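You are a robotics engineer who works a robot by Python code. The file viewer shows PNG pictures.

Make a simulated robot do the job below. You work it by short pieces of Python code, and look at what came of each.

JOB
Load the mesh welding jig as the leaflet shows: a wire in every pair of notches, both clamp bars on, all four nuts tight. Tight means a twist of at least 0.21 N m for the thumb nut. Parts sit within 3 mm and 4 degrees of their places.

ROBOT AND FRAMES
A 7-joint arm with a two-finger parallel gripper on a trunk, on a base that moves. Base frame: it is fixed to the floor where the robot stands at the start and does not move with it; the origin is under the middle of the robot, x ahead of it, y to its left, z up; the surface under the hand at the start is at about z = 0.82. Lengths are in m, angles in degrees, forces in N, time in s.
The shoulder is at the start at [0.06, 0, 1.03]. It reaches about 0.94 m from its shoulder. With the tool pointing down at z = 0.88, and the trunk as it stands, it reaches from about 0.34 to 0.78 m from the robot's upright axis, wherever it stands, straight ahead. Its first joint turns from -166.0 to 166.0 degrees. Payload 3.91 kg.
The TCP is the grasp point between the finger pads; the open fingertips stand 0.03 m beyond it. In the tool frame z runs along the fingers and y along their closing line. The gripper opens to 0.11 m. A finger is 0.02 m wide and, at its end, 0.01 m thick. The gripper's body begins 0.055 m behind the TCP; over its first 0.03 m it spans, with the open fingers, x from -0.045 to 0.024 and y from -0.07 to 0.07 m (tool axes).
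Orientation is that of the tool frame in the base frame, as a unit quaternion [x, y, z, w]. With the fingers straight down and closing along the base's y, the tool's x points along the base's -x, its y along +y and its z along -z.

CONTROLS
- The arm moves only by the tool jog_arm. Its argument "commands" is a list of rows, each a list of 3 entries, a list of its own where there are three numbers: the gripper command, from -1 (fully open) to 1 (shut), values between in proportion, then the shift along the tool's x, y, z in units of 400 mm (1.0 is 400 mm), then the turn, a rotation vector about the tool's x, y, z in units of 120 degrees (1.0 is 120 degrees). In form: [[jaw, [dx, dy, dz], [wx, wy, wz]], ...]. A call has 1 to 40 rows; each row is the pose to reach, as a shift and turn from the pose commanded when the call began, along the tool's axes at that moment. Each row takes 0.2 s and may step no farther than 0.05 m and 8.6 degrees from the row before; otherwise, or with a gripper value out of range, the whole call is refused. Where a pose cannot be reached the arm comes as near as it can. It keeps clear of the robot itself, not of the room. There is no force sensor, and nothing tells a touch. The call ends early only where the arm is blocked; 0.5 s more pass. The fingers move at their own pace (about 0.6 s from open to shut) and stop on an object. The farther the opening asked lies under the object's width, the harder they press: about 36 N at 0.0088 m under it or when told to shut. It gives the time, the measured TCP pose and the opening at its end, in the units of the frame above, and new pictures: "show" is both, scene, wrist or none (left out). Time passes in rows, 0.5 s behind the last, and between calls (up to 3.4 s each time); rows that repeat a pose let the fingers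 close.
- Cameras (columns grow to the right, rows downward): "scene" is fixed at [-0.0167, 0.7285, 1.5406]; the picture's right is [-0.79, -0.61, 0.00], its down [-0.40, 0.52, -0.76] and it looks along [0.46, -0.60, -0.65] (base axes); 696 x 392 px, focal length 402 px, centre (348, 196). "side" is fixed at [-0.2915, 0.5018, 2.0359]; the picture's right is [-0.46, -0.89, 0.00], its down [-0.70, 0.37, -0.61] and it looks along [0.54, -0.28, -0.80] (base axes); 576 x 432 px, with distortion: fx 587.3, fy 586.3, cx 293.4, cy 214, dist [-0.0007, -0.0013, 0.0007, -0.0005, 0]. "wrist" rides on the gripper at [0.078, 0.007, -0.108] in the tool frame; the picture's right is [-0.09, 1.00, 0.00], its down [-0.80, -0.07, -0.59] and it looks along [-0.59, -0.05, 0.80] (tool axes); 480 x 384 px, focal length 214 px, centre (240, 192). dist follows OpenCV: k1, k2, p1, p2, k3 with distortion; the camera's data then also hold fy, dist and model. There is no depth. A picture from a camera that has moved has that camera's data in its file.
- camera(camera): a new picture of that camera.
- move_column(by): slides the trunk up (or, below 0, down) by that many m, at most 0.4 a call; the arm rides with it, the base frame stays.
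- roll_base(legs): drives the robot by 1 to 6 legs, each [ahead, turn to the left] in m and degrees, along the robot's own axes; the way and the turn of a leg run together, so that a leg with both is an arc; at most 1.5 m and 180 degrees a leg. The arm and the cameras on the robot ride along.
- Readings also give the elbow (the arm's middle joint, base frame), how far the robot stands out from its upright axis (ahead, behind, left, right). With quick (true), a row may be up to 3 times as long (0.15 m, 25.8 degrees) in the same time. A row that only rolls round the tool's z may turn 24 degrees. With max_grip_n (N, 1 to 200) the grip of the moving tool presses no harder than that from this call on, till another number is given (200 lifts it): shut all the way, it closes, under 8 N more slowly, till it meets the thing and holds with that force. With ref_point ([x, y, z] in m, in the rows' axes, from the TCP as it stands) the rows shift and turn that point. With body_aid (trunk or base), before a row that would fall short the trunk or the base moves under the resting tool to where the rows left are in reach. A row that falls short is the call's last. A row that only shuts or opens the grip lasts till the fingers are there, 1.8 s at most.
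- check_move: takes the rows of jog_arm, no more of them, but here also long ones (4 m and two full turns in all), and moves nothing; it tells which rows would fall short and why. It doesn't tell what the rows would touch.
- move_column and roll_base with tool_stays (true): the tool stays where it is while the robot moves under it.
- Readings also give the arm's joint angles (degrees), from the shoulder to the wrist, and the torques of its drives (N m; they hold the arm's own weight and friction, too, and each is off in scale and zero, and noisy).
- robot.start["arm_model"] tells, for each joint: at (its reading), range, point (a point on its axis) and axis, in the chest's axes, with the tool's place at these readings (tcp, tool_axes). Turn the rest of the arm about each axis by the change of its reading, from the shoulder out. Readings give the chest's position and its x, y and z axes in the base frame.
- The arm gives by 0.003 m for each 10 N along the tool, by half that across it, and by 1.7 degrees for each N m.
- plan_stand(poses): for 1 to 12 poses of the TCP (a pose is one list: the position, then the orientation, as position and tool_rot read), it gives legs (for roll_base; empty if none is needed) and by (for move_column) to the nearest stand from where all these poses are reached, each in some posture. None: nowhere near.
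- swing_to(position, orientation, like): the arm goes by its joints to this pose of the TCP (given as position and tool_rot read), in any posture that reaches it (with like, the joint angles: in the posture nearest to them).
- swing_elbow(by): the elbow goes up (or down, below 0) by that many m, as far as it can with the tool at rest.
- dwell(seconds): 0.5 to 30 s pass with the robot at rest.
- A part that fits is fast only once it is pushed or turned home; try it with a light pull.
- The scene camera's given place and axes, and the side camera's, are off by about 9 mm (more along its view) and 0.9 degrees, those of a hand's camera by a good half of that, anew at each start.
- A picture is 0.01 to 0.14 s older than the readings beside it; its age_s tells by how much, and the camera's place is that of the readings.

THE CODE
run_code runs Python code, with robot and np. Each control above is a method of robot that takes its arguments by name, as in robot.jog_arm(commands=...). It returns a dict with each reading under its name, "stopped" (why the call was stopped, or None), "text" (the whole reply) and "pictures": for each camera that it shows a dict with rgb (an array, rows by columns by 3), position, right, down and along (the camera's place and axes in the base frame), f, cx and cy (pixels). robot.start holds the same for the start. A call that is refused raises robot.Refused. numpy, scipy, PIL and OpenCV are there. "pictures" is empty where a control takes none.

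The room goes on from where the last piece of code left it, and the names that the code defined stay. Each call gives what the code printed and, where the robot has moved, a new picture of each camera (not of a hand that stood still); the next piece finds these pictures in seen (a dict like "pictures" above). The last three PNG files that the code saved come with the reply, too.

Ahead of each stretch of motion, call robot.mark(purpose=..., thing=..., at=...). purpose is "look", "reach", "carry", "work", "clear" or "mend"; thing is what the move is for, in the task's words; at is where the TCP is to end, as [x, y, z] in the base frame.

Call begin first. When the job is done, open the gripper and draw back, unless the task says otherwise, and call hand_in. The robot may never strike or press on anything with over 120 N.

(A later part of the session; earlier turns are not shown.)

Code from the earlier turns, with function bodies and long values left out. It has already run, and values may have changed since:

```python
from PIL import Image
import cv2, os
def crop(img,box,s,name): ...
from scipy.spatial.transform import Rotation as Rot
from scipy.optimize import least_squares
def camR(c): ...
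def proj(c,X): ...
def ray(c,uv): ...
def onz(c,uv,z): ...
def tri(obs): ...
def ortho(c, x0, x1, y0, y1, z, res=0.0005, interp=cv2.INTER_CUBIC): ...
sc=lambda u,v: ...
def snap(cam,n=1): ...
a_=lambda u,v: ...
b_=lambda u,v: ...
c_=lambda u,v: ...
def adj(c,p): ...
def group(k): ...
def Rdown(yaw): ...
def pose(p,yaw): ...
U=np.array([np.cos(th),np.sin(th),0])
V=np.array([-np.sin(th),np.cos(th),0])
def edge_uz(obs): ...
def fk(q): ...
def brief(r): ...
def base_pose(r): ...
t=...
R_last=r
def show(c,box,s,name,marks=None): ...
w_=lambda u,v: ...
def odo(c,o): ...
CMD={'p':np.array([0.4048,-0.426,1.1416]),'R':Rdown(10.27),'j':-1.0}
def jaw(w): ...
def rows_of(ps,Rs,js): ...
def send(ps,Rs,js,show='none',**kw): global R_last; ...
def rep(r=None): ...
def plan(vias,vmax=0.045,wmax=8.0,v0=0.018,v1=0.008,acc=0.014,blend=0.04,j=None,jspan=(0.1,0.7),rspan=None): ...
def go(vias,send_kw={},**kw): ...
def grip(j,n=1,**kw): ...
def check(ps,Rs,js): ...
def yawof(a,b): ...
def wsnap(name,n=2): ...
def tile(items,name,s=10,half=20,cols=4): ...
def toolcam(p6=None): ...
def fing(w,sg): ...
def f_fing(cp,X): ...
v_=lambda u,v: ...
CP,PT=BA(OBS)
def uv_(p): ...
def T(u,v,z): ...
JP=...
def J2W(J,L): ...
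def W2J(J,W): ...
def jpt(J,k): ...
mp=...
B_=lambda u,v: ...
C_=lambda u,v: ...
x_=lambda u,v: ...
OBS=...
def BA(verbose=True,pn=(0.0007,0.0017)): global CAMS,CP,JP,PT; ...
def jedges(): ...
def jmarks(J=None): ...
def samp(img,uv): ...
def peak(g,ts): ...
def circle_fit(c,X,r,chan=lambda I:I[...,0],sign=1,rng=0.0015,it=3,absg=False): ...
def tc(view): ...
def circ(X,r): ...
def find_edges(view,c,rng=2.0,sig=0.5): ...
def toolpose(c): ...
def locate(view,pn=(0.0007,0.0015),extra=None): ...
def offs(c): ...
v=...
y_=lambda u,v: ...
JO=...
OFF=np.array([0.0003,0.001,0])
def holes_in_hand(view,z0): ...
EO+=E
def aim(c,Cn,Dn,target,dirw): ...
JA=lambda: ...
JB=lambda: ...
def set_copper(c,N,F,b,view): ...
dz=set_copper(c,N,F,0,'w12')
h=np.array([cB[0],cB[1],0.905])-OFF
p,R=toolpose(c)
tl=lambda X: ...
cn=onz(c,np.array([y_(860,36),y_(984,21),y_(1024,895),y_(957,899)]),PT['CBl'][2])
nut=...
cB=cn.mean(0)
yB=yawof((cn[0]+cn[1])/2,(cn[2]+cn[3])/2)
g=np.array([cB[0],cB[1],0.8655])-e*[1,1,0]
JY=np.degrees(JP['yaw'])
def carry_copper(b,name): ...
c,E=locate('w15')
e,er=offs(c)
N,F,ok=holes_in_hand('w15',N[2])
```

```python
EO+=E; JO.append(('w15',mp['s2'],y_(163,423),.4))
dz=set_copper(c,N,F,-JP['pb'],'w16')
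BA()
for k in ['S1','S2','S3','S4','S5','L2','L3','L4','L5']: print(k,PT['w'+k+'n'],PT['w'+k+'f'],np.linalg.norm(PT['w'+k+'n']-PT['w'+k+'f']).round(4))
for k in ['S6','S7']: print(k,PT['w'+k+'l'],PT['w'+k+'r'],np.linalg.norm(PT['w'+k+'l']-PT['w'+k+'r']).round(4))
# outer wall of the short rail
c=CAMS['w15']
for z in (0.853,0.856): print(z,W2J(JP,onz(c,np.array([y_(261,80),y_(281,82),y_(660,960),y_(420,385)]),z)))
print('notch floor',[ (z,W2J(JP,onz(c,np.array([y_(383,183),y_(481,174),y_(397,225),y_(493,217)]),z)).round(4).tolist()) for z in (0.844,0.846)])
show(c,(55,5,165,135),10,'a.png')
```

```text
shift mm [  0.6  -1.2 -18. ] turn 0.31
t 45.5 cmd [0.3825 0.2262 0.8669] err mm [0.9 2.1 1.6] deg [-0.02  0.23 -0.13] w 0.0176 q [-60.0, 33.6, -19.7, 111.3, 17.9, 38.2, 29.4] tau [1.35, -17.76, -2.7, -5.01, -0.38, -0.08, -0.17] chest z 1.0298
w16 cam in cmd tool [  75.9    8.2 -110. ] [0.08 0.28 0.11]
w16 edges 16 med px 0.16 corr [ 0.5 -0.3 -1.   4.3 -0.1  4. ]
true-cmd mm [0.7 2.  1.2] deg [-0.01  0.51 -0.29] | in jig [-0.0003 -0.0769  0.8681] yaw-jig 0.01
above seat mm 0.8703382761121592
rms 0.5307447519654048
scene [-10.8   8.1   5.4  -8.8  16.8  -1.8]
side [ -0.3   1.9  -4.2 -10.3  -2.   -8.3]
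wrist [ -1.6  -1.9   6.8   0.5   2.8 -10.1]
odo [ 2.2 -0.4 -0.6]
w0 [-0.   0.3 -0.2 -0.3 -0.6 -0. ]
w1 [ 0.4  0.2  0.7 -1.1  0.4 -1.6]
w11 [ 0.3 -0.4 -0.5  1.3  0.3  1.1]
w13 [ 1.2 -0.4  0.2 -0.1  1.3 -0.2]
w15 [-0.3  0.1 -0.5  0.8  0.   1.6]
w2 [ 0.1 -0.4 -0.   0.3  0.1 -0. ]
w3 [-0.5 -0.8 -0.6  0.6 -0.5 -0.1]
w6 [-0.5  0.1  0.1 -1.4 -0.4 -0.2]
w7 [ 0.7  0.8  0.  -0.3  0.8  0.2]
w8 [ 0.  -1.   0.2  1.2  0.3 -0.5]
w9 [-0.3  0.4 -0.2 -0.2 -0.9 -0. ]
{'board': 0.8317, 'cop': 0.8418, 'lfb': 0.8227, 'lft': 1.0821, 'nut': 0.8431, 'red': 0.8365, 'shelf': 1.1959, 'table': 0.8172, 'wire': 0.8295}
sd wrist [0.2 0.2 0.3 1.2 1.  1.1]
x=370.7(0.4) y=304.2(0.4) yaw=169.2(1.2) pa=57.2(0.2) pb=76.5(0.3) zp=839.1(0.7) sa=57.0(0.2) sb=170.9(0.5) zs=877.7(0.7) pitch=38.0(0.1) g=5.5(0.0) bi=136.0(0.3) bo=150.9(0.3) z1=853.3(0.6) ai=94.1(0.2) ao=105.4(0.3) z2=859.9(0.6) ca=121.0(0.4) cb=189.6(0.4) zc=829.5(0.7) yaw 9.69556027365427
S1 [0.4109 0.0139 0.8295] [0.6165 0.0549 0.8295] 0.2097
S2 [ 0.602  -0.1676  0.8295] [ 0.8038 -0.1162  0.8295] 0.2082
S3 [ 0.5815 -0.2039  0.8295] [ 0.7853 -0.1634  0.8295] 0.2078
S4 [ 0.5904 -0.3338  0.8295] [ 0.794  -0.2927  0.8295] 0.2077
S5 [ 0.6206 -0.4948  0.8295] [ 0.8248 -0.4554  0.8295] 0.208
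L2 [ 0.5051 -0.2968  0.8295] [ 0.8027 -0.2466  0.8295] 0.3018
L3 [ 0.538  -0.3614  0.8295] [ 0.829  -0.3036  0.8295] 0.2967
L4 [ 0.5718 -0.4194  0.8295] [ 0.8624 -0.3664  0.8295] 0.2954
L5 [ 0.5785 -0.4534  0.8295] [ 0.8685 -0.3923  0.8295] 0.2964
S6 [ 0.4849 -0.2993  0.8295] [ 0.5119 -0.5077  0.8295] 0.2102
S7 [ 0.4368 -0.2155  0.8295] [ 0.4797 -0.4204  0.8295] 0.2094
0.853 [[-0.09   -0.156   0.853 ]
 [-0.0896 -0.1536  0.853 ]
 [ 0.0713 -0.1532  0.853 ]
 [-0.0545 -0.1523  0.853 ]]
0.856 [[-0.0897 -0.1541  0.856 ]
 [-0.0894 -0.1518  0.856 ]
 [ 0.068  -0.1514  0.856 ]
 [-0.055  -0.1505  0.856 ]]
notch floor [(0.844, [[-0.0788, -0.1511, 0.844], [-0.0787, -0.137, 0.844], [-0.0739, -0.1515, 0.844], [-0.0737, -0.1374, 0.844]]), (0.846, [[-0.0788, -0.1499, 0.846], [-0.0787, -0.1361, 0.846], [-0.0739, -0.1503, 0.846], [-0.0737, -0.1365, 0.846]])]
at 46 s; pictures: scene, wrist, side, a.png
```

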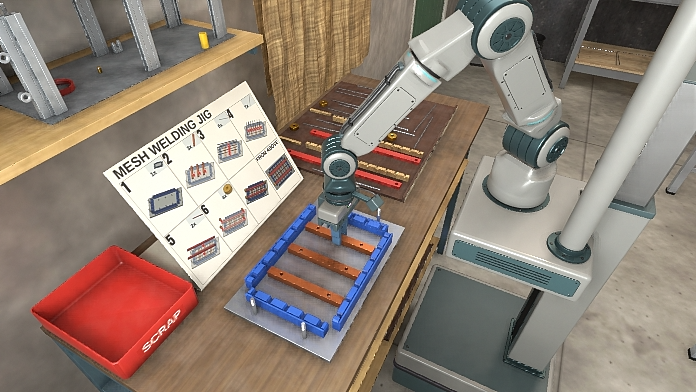

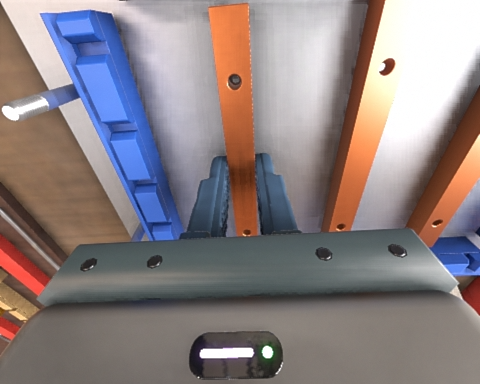

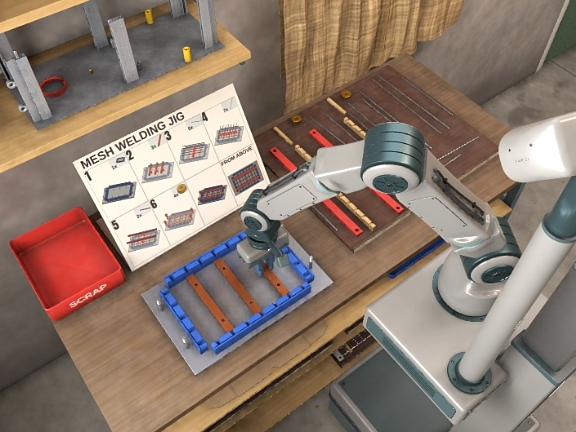

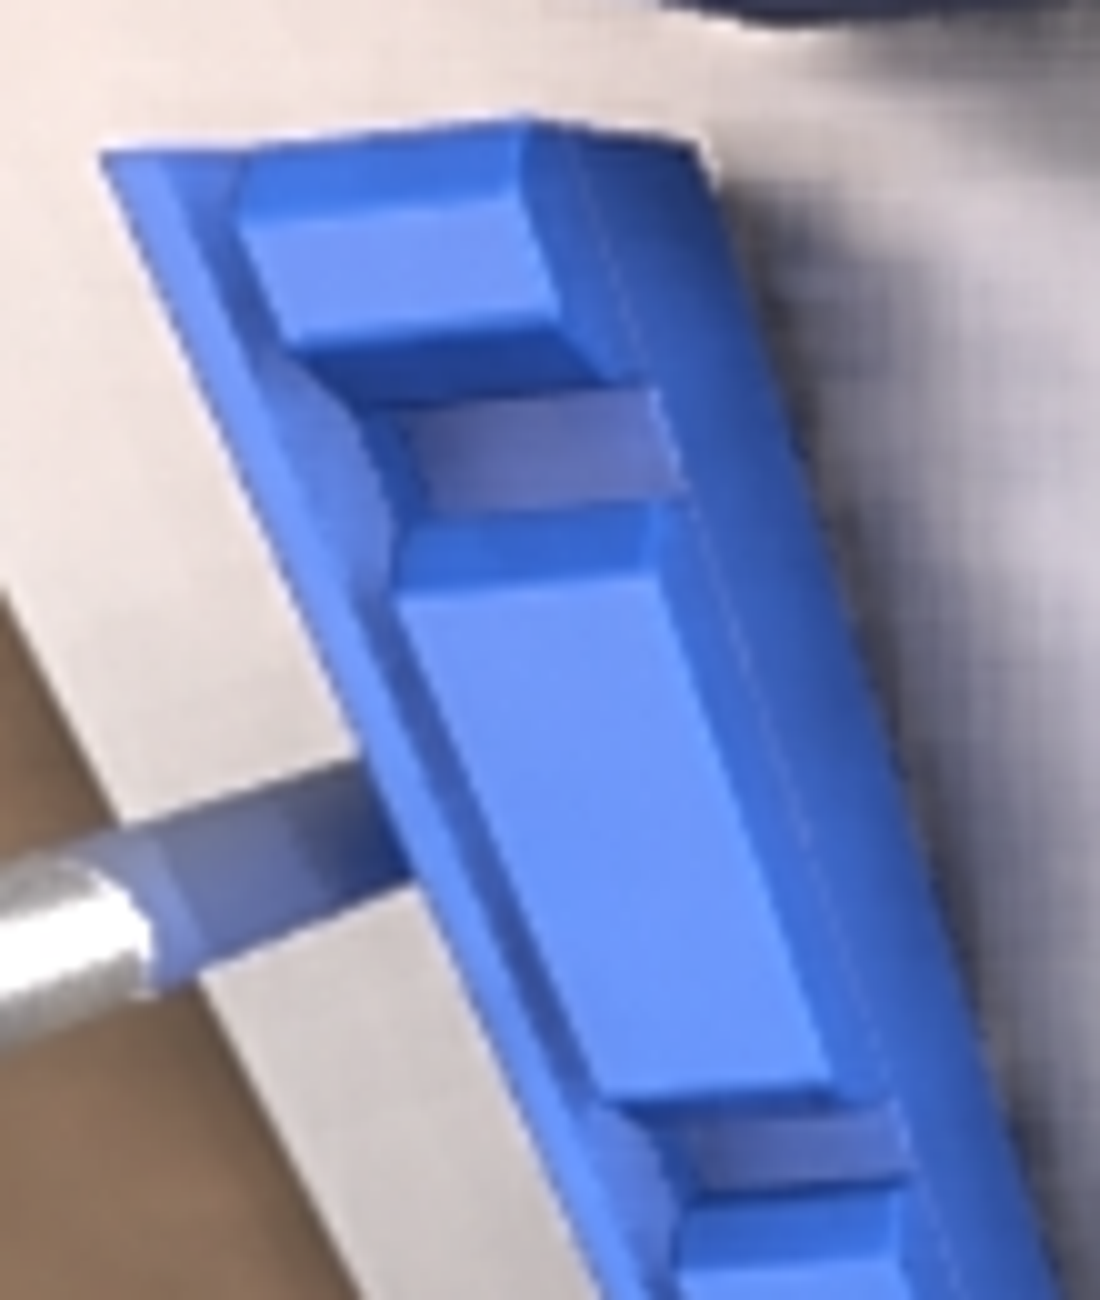

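```python
def orthoT(c,u0,u1,v0,v1,z,res):
    us=np.arange(u1,u0,-res)-res/2; vs=np.arange(v1,v0,-res)-res/2
    Vv,Uu=np.meshgrid(vs,us); W=Uu[...,None]*U+Vv[...,None]*V+[0,0,z]
    uv=proj(c,W).astype(np.float32)-0.5; bad=((W-c['position'])@c['along'])<0.01; uv[bad]=-10
    return cv2.remap(c['rgb'],uv[...,0],uv[...,1],cv2.INTER_CUBIC)
sd=adj(snap('side',4),CP['side'])
Image.fromarray(np.hstack([orthoT(CAMS['side'],0.38,0.82,-0.62,-0.2,0.8295,0.0005),orthoT(CAMS['w1'],0.38,0.82,-0.62,-0.2,0.8295,0.0005)])).save('a.png')
Image.fromarray(np.hstack([orthoT(CAMS['w2'],0.38,0.82,-0.62,-0.2,0.8295,0.0005),orthoT(CAMS['w13'],0.38,0.82,-0.62,-0.2,0.8295,0.0005)])).save('b.png')
show(CAMS['side'],(325,70,420,150),14,'c.png')
```

```text
at 46 s; pictures: a.png, b.png, c.png
```

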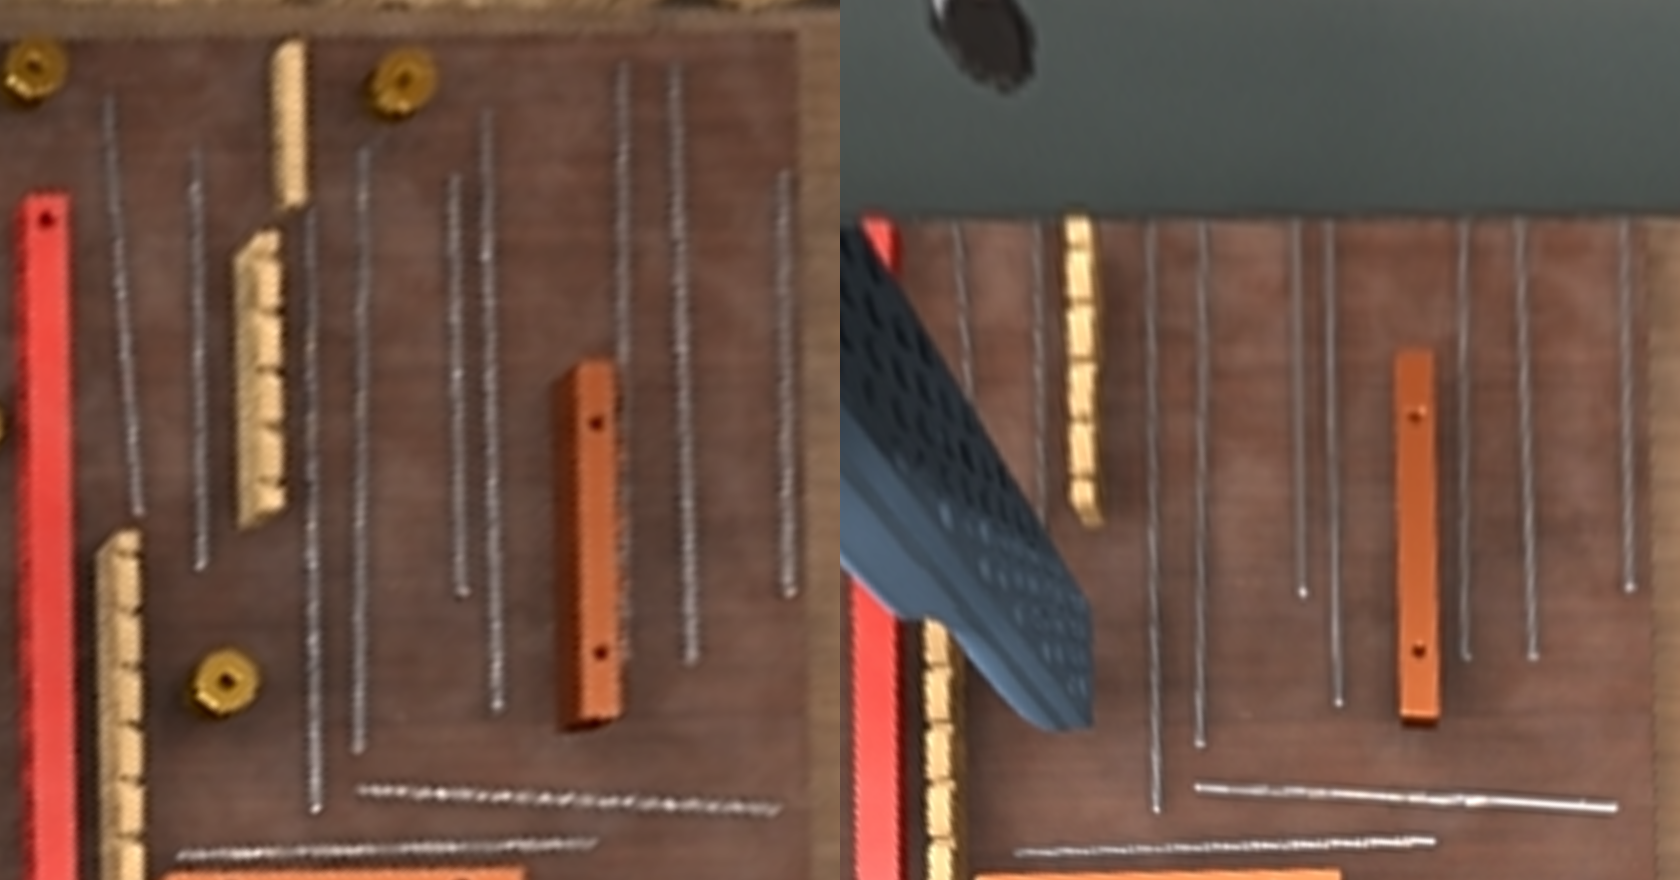

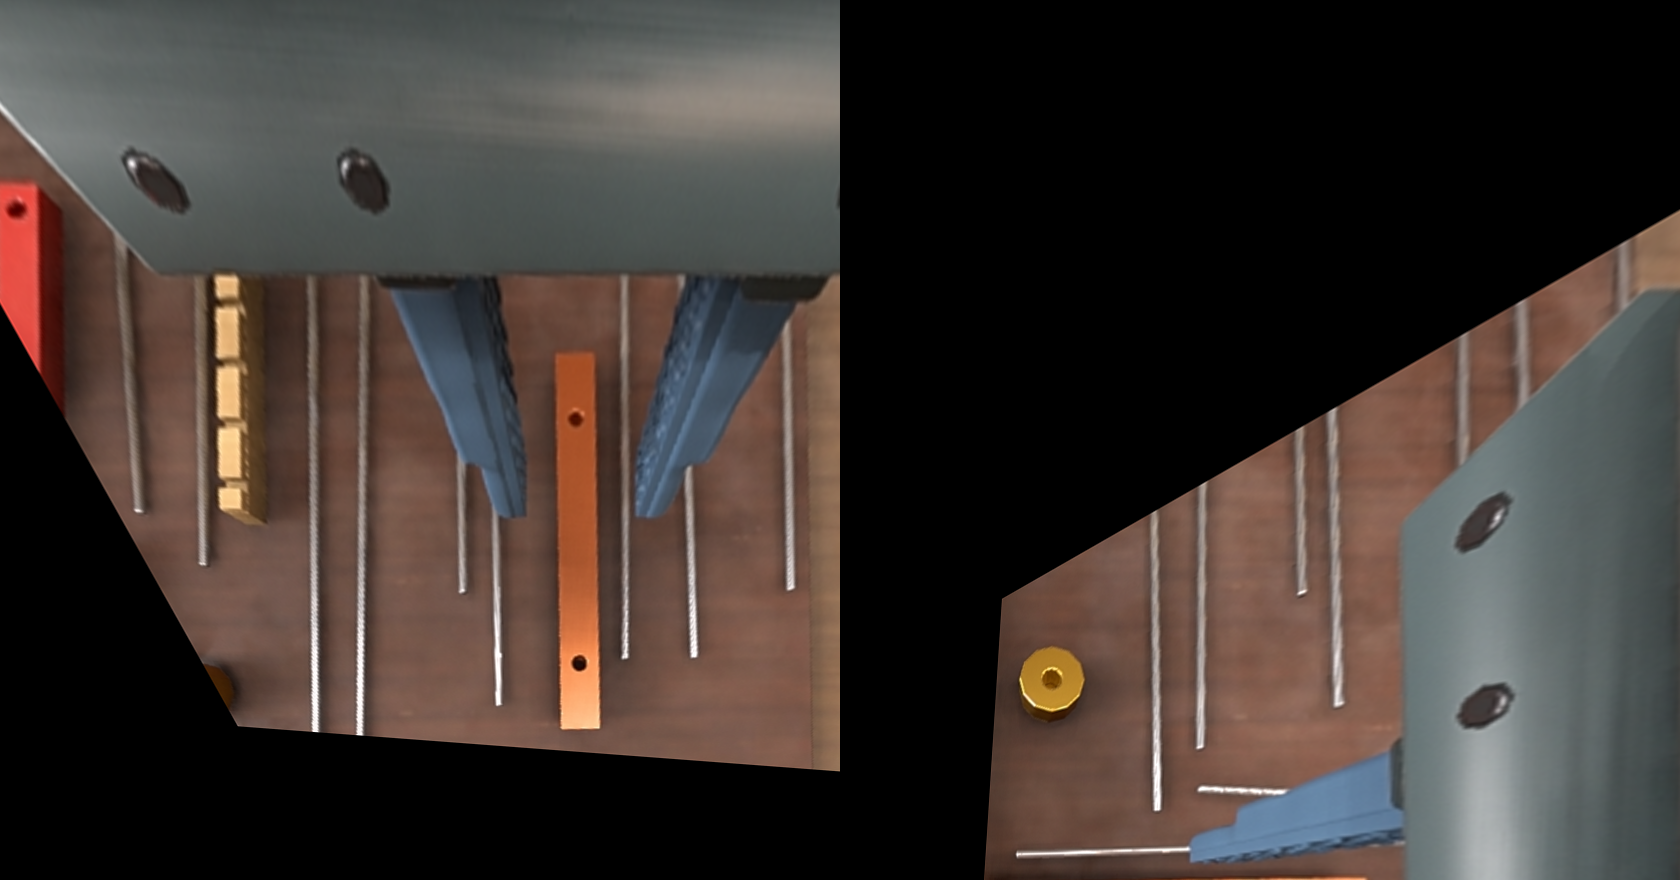

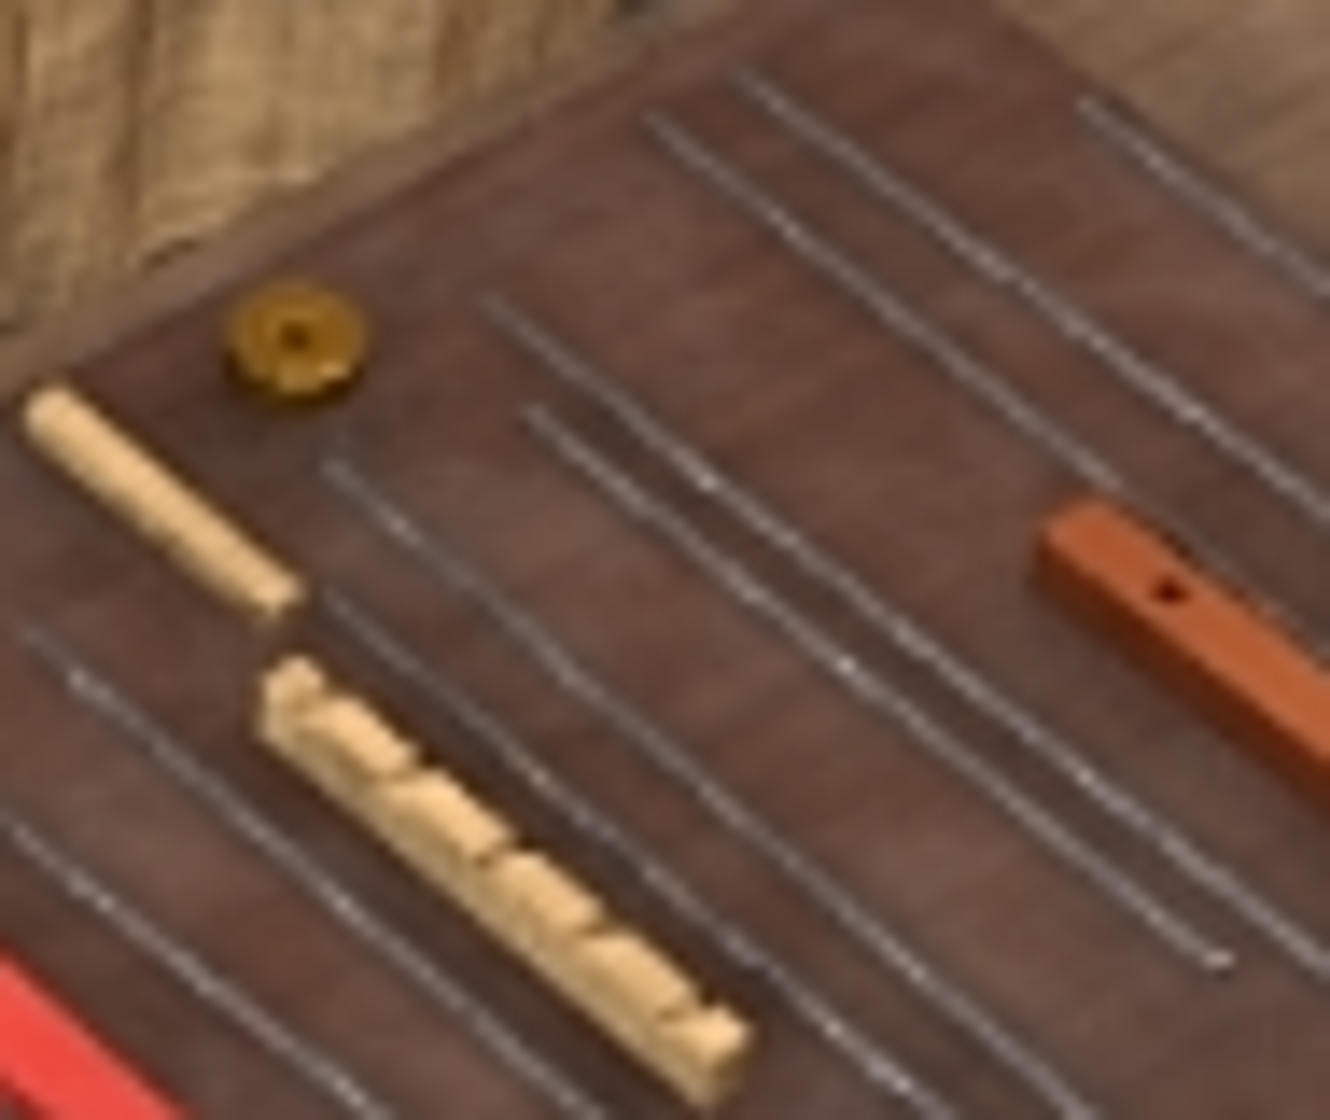

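```python
ZB=0.8272; ZW=ZB+0.0015; LL=0.299; LS=0.209
def wire_meas(c,A,d,s0=0.012,s1=0.10,z=None,hw=0.005,end=True,erng=0.007):
    """fit the wire near A (its end) along d on the level plane; returns end, direction, quality"""
    I=c['rgb'].astype(float); img=I[...,2]; A=np.array(A,float); d=np.array(d,float)
    if z is not None: A[2]=z
    fin=(I[...,2]>I[...,0]*1.15)
    for it in range(2):
        n=np.array([-d[1],d[0],0]); ss=[];oo=[]; ts=np.linspace(-hw,hw,41)
        for s in np.arange(s0,s1,0.003):
            uv=proj(c,A+s*d+ts[:,None]*n)
            if uv.min()<1 or uv[:,0].max()>I.shape[1]-1 or uv[:,1].max()>228: continue
            if fin[uv[:,1].astype(int),uv[:,0].astype(int)].mean()>0.05: continue
            pr=samp(img,uv); bg=np.percentile(pr,30); w=np.clip((pr-bg)/max(pr.max()-bg,1)-0.25,0,0.3)
            if pr.max()-bg>25: ss.append(s); oo.append((w*ts).sum()/w.sum())
        if len(ss)<5: return A,d,False
        ss,oo=np.array(ss),np.array(oo)
        f=least_squares(lambda x:(x[0]+x[1]*ss-oo)/0.0002,[np.median(oo),0],loss='cauchy',x_scale=1e-3)
        A=A+f.x[0]*n; d=d+f.x[1]*n; d/=np.linalg.norm(d); hw=0.004
    ok=np.median(np.abs(f.fun))<1.5
    if end:
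        n=np.array([-d[1],d[0],0]); ts=np.linspace(-erng,erng,71)
        uv=proj(c,A+ts[:,None]*d); vis=(uv[:,1]>0.5)&(uv[:,0]>0.5)&(uv[:,0]<479.5); ts=ts[vis]
        if len(ts)<10: return A,d,False
        pr=np.mean([samp(img,proj(c,A+ts[:,None]*d+o*n)) for o in(-0.0006,0,0.0006)],0)
        t,g=peak(np.gradient(pr,ts*1000),ts)
        if t is None or g<15: return A,d,False
        A=A+t*d
    return A,d,bool(ok)
WI={}
for k in ['S1','S2','S3','S4','S5','L2','L3','L4','L5']:
    a,b=PT['w'+k+'n'].copy(),PT['w'+k+'f'].copy(); a[2]=b[2]=ZW; WI[k]=(a,(b-a)/np.linalg.norm(b-a))
for k in ['S6','S7']:
    a,b=PT['w'+k+'l'].copy(),PT['w'+k+'r'].copy(); a[2]=b[2]=ZW; WI[k]=(a,(b-a)/np.linalg.norm(b-a))
A,d,ok=wire_meas(CAMS['w13'],PT['wL1n'],U,s1=0.14,z=ZW); print(A,yawof([0,0],d),ok); WI['L1']=(A,d)
for k,v in (('L2','w13'),('L3','w2'),('L4','w2'),('L5','w2'),('S4','w2'),('S7','w13')):
    A,d,ok=wire_meas(CAMS[v],*WI[k]); print(k,(A-WI[k][0])*1000,yawof([0,0],d)-yawof([0,0],WI[k][1]),ok)
t=toolcam()
def onx(c,uv,x): d=ray(c,uv); return c['position']+d*((x-c['position'][0])/d[0])
print('finger profile (opening 31.7)',[onx(t,v_(*q),0.01).round(4).tolist() for q in ((735,640),(747,692),(778,695),(850,900))])
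XG=0.082
def reach_wire(k,name,first=None,w=0.0095,side=0.0):
    A,d=WI[k]; g=A+XG*d; y=yawof([0,0],d)
    robot.mark(purpose='reach',thing=name,at=[g[0],g[1],ZB+0.03])
    h=np.array([g[0],g[1],ZB+0.062])-OFF+side*np.array([-d[1],d[0],0])
    go([(np.r_[CMD['p'][:2],0.945],CMD['R'],0.035),(h+[0,0,0.05],Rdown(y),0.04),(h,None)],j=jaw(w),jspan=(0.3,1))
NV=[16]
def nv(): NV[0]+=1; return f'w{NV[0]}'
robot.mark(purpose='clear',thing='copper bar 3',at=(CMD['p']+[0,0,0.06]).tolist())
grip(jaw(0.029))
reach_wire('L1','long wire 1')
v=nv(); c=wsnap(v,2); A,d,ok=wire_meas(c,*WI['L1']); p,R=toolpose(c); print(ok,'end in tool',R.inv().apply(A-p),R.inv().apply(d),(A-WI['L1'][0])*1000)
show(c,(100,0,400,250),4,'a.png',{'_':np.array([A,A+0.2*d]),'e':A})
```

```text
Traceback (most recent call last):
  File "code33", line 35, in <module>
    A,d,ok=wire_meas(CAMS['w13'],PT['wL1n'],U,s1=0.14,z=ZW); print(A,yawof([0,0],d),ok); WI['L1']=(A,d)
                                                                     ~~~~~^^^^^^^^^
  File "code11", line 116, in yawof
    def yawof(a,b): d=np.array(b)-np.array(a); return float(np.degrees(np.arctan2(d[1],d[0])))
                      ~~~~~~~~~~~^~~~~~~~~~~~
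ValueError: operands could not be broadcast together with shapes (3,) (2,)
at 46 s; pictures: none, as the robot has not moved
```

```python
def yawof(a,b): d=np.array(b,float)[:2]-np.array(a,float)[:2]; return float(np.degrees(np.arctan2(d[1],d[0])))
A,d,ok=wire_meas(CAMS['w13'],PT['wL1n'],U,s1=0.14,z=ZW); print(A,yawof([0,0],d),ok); WI['L1']=(A,d)
assert ok
for k,v in (('L2','w13'),('L3','w2'),('L4','w2'),('L5','w2'),('S4','w2'),('S7','w13')):
    A,d,ok=wire_meas(CAMS[v],*WI[k]); print(k,(A-WI[k][0])*1000,yawof([0,0],d)-yawof([0,0],WI[k][1]),ok)
t=toolcam()
def onx(c,uv,x): d=ray(c,uv); return c['position']+d*((x-c['position'][0])/d[0])
print('finger profile (opening 31.7)',[onx(t,v_(*q),0.01).round(4).tolist() for q in ((735,640),(747,692),(778,695),(850,900))])
XG=0.082
def reach_wire(k,name,first=None,w=0.0095,side=0.0):
    A,d=WI[k]; g=A+XG*d; y=yawof([0,0],d)
    robot.mark(purpose='reach',thing=name,at=[g[0],g[1],ZB+0.03])
    h=np.array([g[0],g[1],ZB+0.062])-OFF+side*np.array([-d[1],d[0],0])
    go([(np.r_[CMD['p'][:2],0.945],CMD['R'],0.035),(h+[0,0,0.05],Rdown(y),0.04),(h,None)],j=jaw(w),jspan=(0.3,1))
NV=[16]
def nv(): NV[0]+=1; return f'w{NV[0]}'
robot.mark(purpose='clear',thing='copper bar 3',at=(CMD['p']+[0,0,0.06]).tolist())
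grip(jaw(0.029))
reach_wire('L1','long wire 1')
v=nv(); c=wsnap(v,2); A,d,ok=wire_meas(c,*WI['L1']); p,R=toolpose(c); print(ok,'end in tool',R.inv().apply(A-p),R.inv().apply(d),(A-WI['L1'][0])*1000)
show(c,(100,0,400,250),4,'a.png',{'_':np.array([A,A+0.2*d]),'e':A})
```

```text
[ 0.4709 -0.2815  0.8287] 10.60774366657908 True
L2 [ 0.4432 -0.5714  0.    ] -0.02436678392640168 True
L3 [0.3203 0.0655 0.    ] -0.023586832434972393 True
L4 [ 0.8199 -0.6226  0.    ] -0.26372241158036047 True
L5 [ 0.5379 -0.3363  0.    ] -0.07604836493985268 True
S4 [0.4444 0.4946 0.    ] -0.6814990831033132 True
S7 [ 0.0892 -0.1707  0.    ] -0.010568558381748971 True
finger profile (opening 31.7) [[0.01, 0.0271, 0.0187], [0.01, 0.0263, 0.0031], [0.01, 0.0304, 0.0018], [0.01, 0.0298, -0.0386]]
t 46.1 cmd [0.3825 0.2262 0.8669] err mm [ 1.2  1.1 -1.5] deg [-0.02  0.23 -0.13] w 0.0287 q [-59.8, 33.8, -19.7, 111.2, 17.9, 38.1, 29.3] tau [0.65, -16.9, -2.16, -5.29, -0.18, 0.06, -0.1] chest z 1.0298
t 49.8 cmd [ 0.5512 -0.2675  0.8892] err mm [0.4 1.2 0.4] deg [ 0.    0.   -0.17] w 0.0093 q [0.0, 31.0, -29.9, 114.5, 23.4, 40.4, -44.7] tau [0.27, -16.29, -2.64, -4.7, -0.05, -0.14, -0.04] chest z 1.0299
w17 cam in cmd tool [  77.7    9.  -109.6] [0.05 0.09 0.21]
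True end in tool [ 0.0821 -0.0002  0.0613] [-1.      0.0035 -0.0016] [-0.1074  1.1126  0.    ]
at 50 s; pictures: scene, wrist, side, a.png
```

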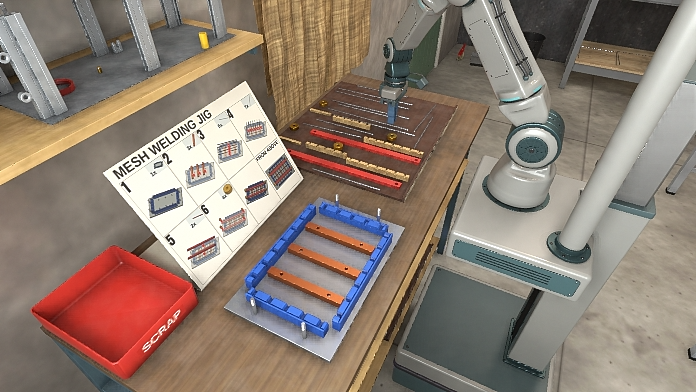

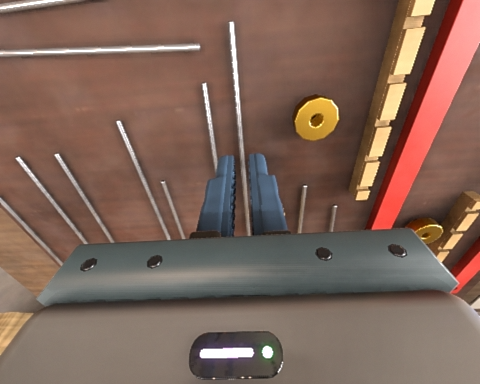

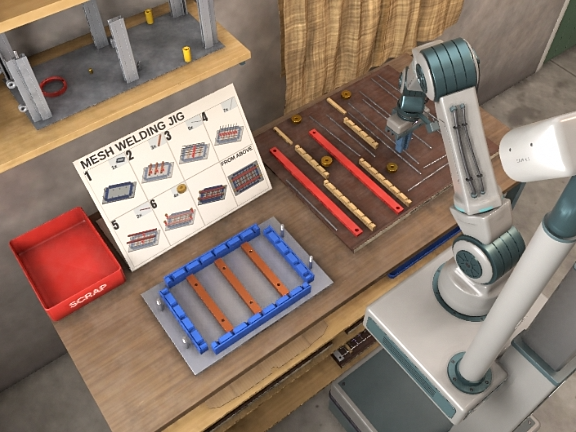

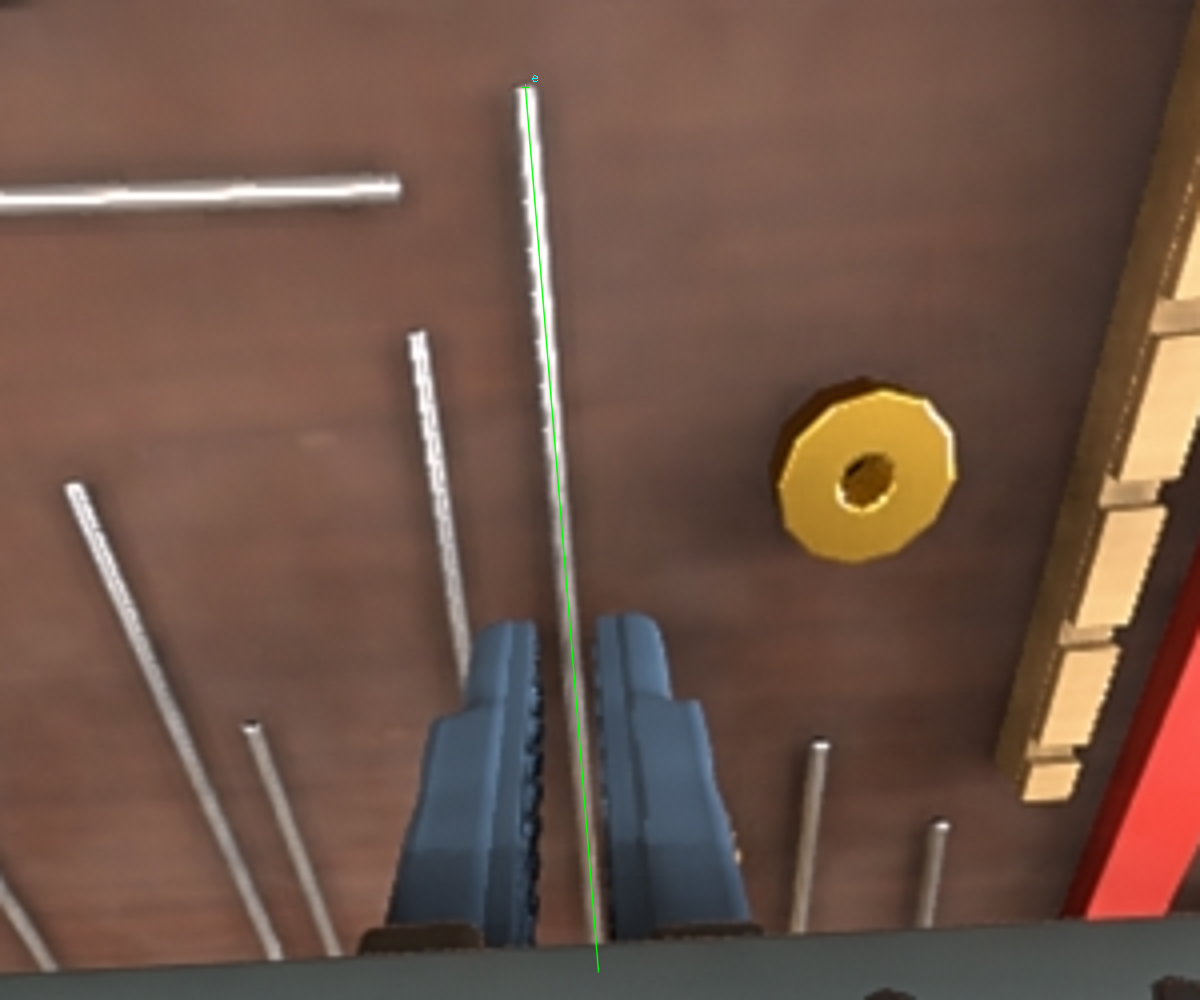

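```python
def wire_hand(view,z=0.0285):
    c=tc(view); A,d,ok=wire_meas(c,[XG,0,z],[-1,0,0],s0=0.008,s1=0.075,hw=0.004)
    print('in hand',ok,(A*1000).round(1),'deg',round(np.degrees(np.arctan2(d[1],-d[0])),2)); return A,d,ok
def down_wire(c,A,d,side=0.0,dz=-0.001):
    n=np.array([-d[1],d[0],0])
    gc,Rg=aim(c,[XG,0,0.0285],[-1,0,0],A+side*n,d); gc[2]=ZB+0.03+dz
    go([(np.r_[gc[:2],ZB+0.048],Rg,0.004),(gc,None)],v0=0.012,v1=0.004,acc=0.008)
down_wire(c,A,d)
v=nv(); c=wsnap(v,1); A,d,ok=wire_hand(v)
assert ok and abs(A[1])<0.003
grip(1.0)
v=nv(); c=wsnap(v,1); A,d,ok=wire_hand(v)
show(c,(160,0,330,250),5,'a.png')
```

```text
shift mm [ -0.2  -0.  -32.8] turn 0.2
t 50.7 cmd [ 0.5511 -0.2675  0.8562] err mm [0.6 0.9 3.4] deg [ 0.01 -0.11  0.21] w 0.0094 q [2.4, 34.3, -27.1, 115.1, 25.7, 36.5, -47.2] tau [1.11, -14.12, -2.24, -3.83, -0.02, -0.36, -0.08] chest z 1.03
w18 cam in cmd tool [  77.     6.7 -110.8] [ 0.09  0.09 -0.2 ]
in hand True [82.1  1.2 28.5] deg -0.4
STOPPED t: 51.5
position: [0.5515, -0.2667, 0.8597]
tool_rot: [-0.097, 0.995, 0.001, -0.002]
grip_width: 0.0036
joint angles: [2.2, 34.2, -27.2, 115.1, 25.6, 36.6, -47.1]
joint torques: [1.1, -16.73, -2.27, -4.46, -0.01, -0.11, -0.15]
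elbow: [0.3517, -0.141, 1.3269]
joints allow a turn about the tool's z of: [250.0, -200.0]
trunk travel left (down, up): [-0.475, 0.135]
robot x, y, heading: [0.0514, -0.1657, 10.1]
stands out: [0.535, 0.252, 0.258, 0.258]
chest position: [0.0519, -0.1681, 1.0298]
chest axes: [[0.984, 0.1779, 0.0], [-0.1779, 0.984, 0.0], [0.0, 0.0, 1.0]]
stopped in row 1: the arm was blocked; the commanded pose is now the measured one
Traceback (most recent call last):
  File "code35", line 12, in <module>
    grip(1.0)
    ~~~~^^^^^
  File "code11", line 113, in grip
    r=send([CMD['p']]*n,[CMD['R']]*n,[j]*n,**kw); rep(r); return r
  File "code11", line 76, in send
    print('STOPPED',r['text']); raise RuntimeError('stopped')
                                ^^^^^^^^^^^^^^^^^^^^^^^^^^^^^
RuntimeError: stopped
at 52 s; pictures: scene, wrist, side
```

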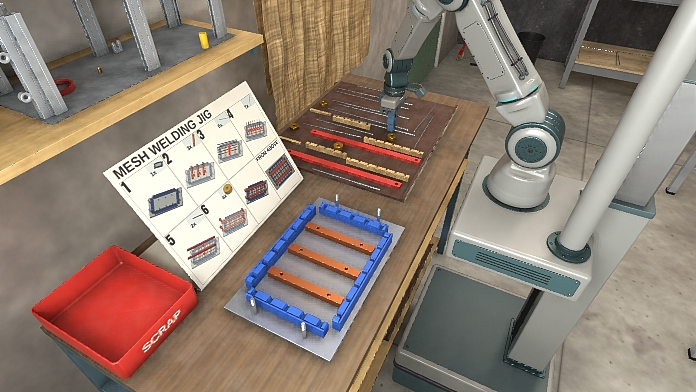

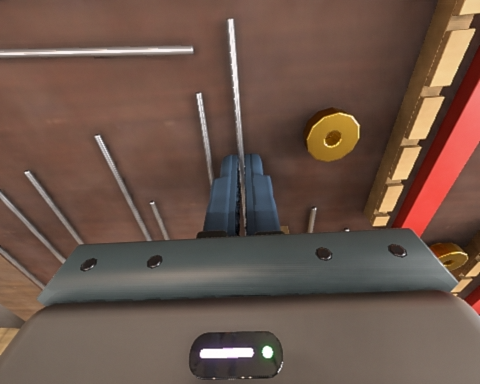

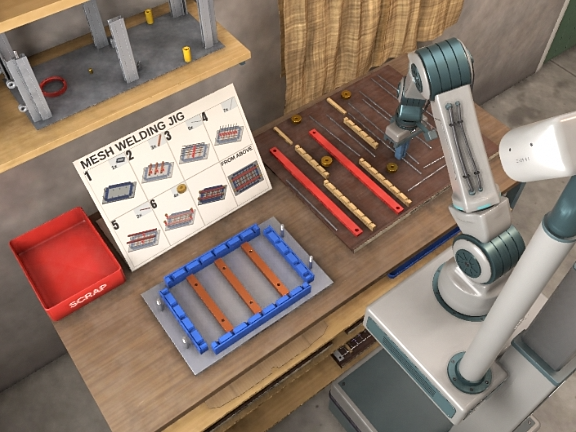

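```python
def resync():
    c=adj(snap('wrist',1),CP['wrist']); p,R=toolpose(c); r=R_last
    R2=Rot.from_quat(r['tool_rot']); CMD['p']=(p+np.array(r['position']))/2; CMD['R']=Rot.concatenate([R,R2]).mean()
    print('resync',p,r['position'],np.degrees((R*Rdown(10.8).inv()).as_rotvec()).round(2),np.degrees((R2*Rdown(10.8).inv()).as_rotvec()).round(2))
resync(); OFF=np.zeros(3)
v=nv(); c=wsnap(v,3); A,d,ok=wire_hand(v)
t=tc(v); ts=np.linspace(-0.004,0.004,81)
for x in (0.07,0.05,0.03):
    pr=samp(t['rgb'][...,2].astype(float),proj(t,np.c_[ts*0+x,ts,ts*0+0.028])); h=(pr.max()+pr.min())/2; print(x,(pr>h).sum()*0.1)
show(c,(160,0,330,250),5,'a.png')
```

```text
resync [ 0.5525 -0.267   0.8582] [0.5515, -0.2667, 0.8597] [-0.15  0.18  0.21] [0.09 0.24 0.34]
w19 cam in cmd tool [  78.3    6.7 -108. ] [ 0.12 -0.    0.06]
in hand True [82.1  0.5 28.5] deg -0.16
0.07 2.6
0.05 2.8000000000000003
0.03 2.9000000000000004
at 52 s; pictures: a.png
```

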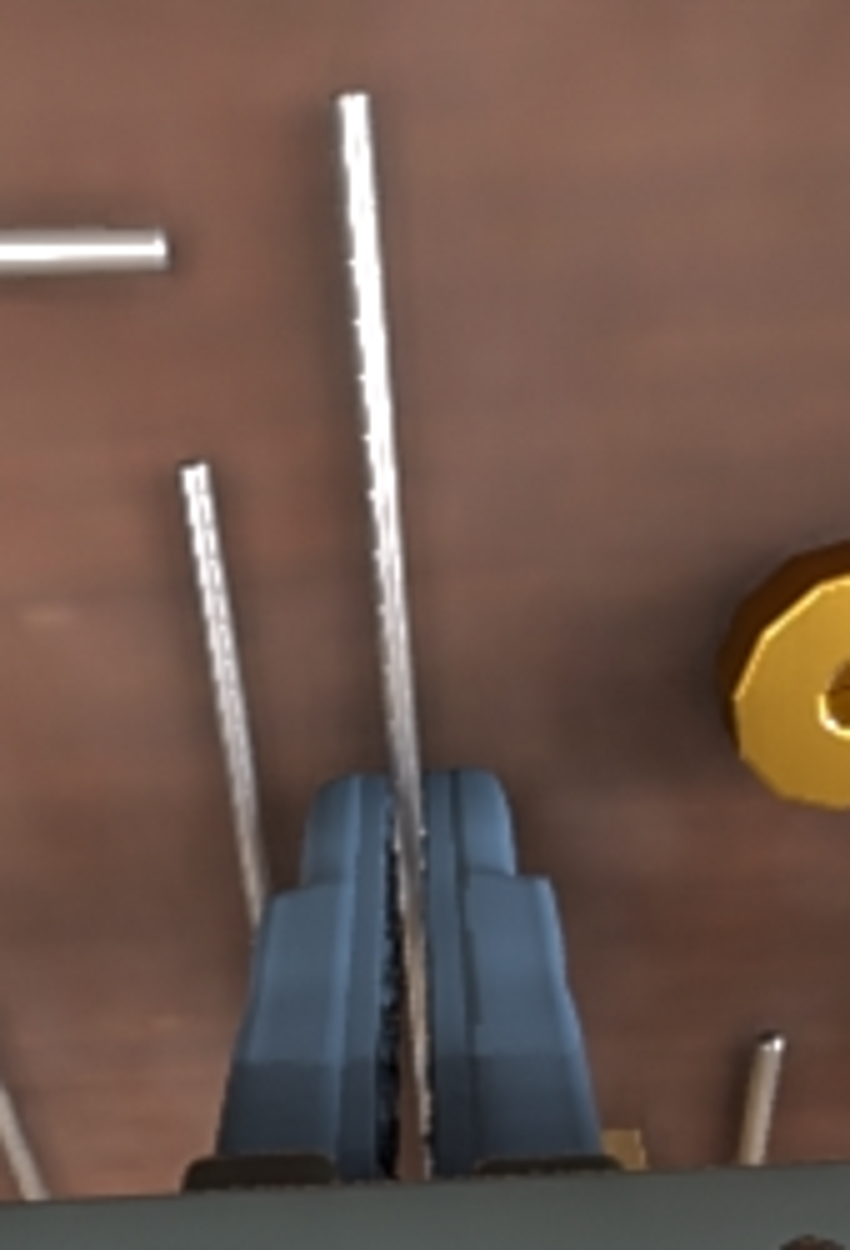

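```python
ZB=0.8283; ZW=ZB+0.0015
for k in WI: WI[k][0][2]=ZW
def leaf_clear(ps,Rs,x0,x1,zt=0.03,hw=0.0):
    """least horizontal gap between a held straight part (tool x from x0 to x1) and the leaflet / back curtain"""
    m=9; lb,lt=uv_(PT['lf_br']),uv_(PT['lf_tr'])
    for p,R in zip(ps,Rs):
        for x in np.linspace(x0,x1,12):
            q=uv_(p+R.apply([x,0,zt])); ul=lb[0]+(q[2]-lb[2])*(lt[0]-lb[0])/(lt[2]-lb[2])
            dv=max(0,lb[1]-q[1]); du=ul-q[0]
            g=np.hypot(max(du,0),dv) if dv>0 else du
            m=min(m,g-hw)
    return m
def carry_long(A,n,name):
    xe=A[0]; yw=JY+90
    tgt=J2W(JP,[n*JP['pitch'],-LL/2+xe,0.875]); robot.mark(purpose='carry',thing=name,at=tgt.tolist())
    h=np.r_[tgt[:2],0.891]-OFF
    p0=CMD['p']; top=np.r_[h[:2],0.95]; mid=0.45*np.r_[p0[:2],0.95]+0.55*top
    y0=yawof([0,0],-CMD['R'].apply([1,0,0]))
    pl=plan([(np.r_[p0[:2],0.935],CMD['R'],0.035),(mid-0.02*U,Rdown(y0+0.72*(yw-y0)),0.1),(top,Rdown(yw),0.022),(h,None)])
    cl=leaf_clear(pl[0],pl[1],xe,xe-LL); print('rows',len(pl[0]),'leaflet gap',round(cl,3)); assert cl>0.04
    rep(send(*pl))
r=grip(1.0)
v=nv(); c=wsnap(v,1); A,d,ok=wire_hand(v); assert ok and r['grip_width']>0.001
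carry_long(A,2,'long wire 1')
v=nv(); wsnap(v,2); c,E=locate(v); e,er=offs(c)
p,R=toolpose(c); wl=p+R.apply([A,A+LL*d]); print(W2J(JP,wl))
m=jmarks(); m['_w']=wl; m['e']=wl[0]
show(c,(0,0,480,250),4,'a.png',m)
sd=adj(snap('side',2),CP['side']); sc_=adj(snap('scene',2),CP['scene'])
show(sd,(135,205,345,385),5,'b.png',{'a':wl[0],'b':wl[1]}); show(sc_,(215,185,415,370),6,'c.png',{'a':wl[0],'b':wl[1]})
```

```text
t 52.1 cmd [ 0.552  -0.2669  0.859 ] err mm [-0.4  0.2  0.6] deg [ 0.13 -0.09  0.06] w 0.0024 q [2.3, 34.2, -27.2, 115.1, 25.6, 36.5, -47.1] tau [0.72, -16.54, -2.57, -4.51, -0.15, 0.13, -0.08] chest z 1.0299
w20 cam in cmd tool [  78.3    6.8 -107.8] [ 0.12 -0.05  0.07]
in hand True [82.   0.5 28.5] deg -0.14
rows 18 leaflet gap 0.042
t 56.2 cmd [0.457  0.2505 0.891 ] err mm [ 1.6  2.4 -0.6] deg [ 0.13 -0.56 -0.2 ] w 0.0024 q [-41.5, 36.8, -2.8, 97.1, 2.0, 45.8, -51.4] tau [1.04, -20.29, -0.34, -5.71, -0.04, -0.14, -0.15] chest z 1.0295
w21 cam in cmd tool [  77.7    6.1 -108.3] [0.42 0.15 0.32]
w21 edges 22 med px 0.24 corr [-0.3 -0.4  0.3 -0.7 -0.3 -0.7]
true-cmd mm [ 1.9  0.9 -1.1] deg [-0.04 -0.48 -0.3 ] | in jig [ 0.0781 -0.0669  0.8899] yaw-jig 89.7
[[ 0.0774 -0.149   0.8615]
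 [ 0.0797  0.15    0.8609]]
at 56 s; pictures: scene, wrist, side, a.png, b.png, c.png
```

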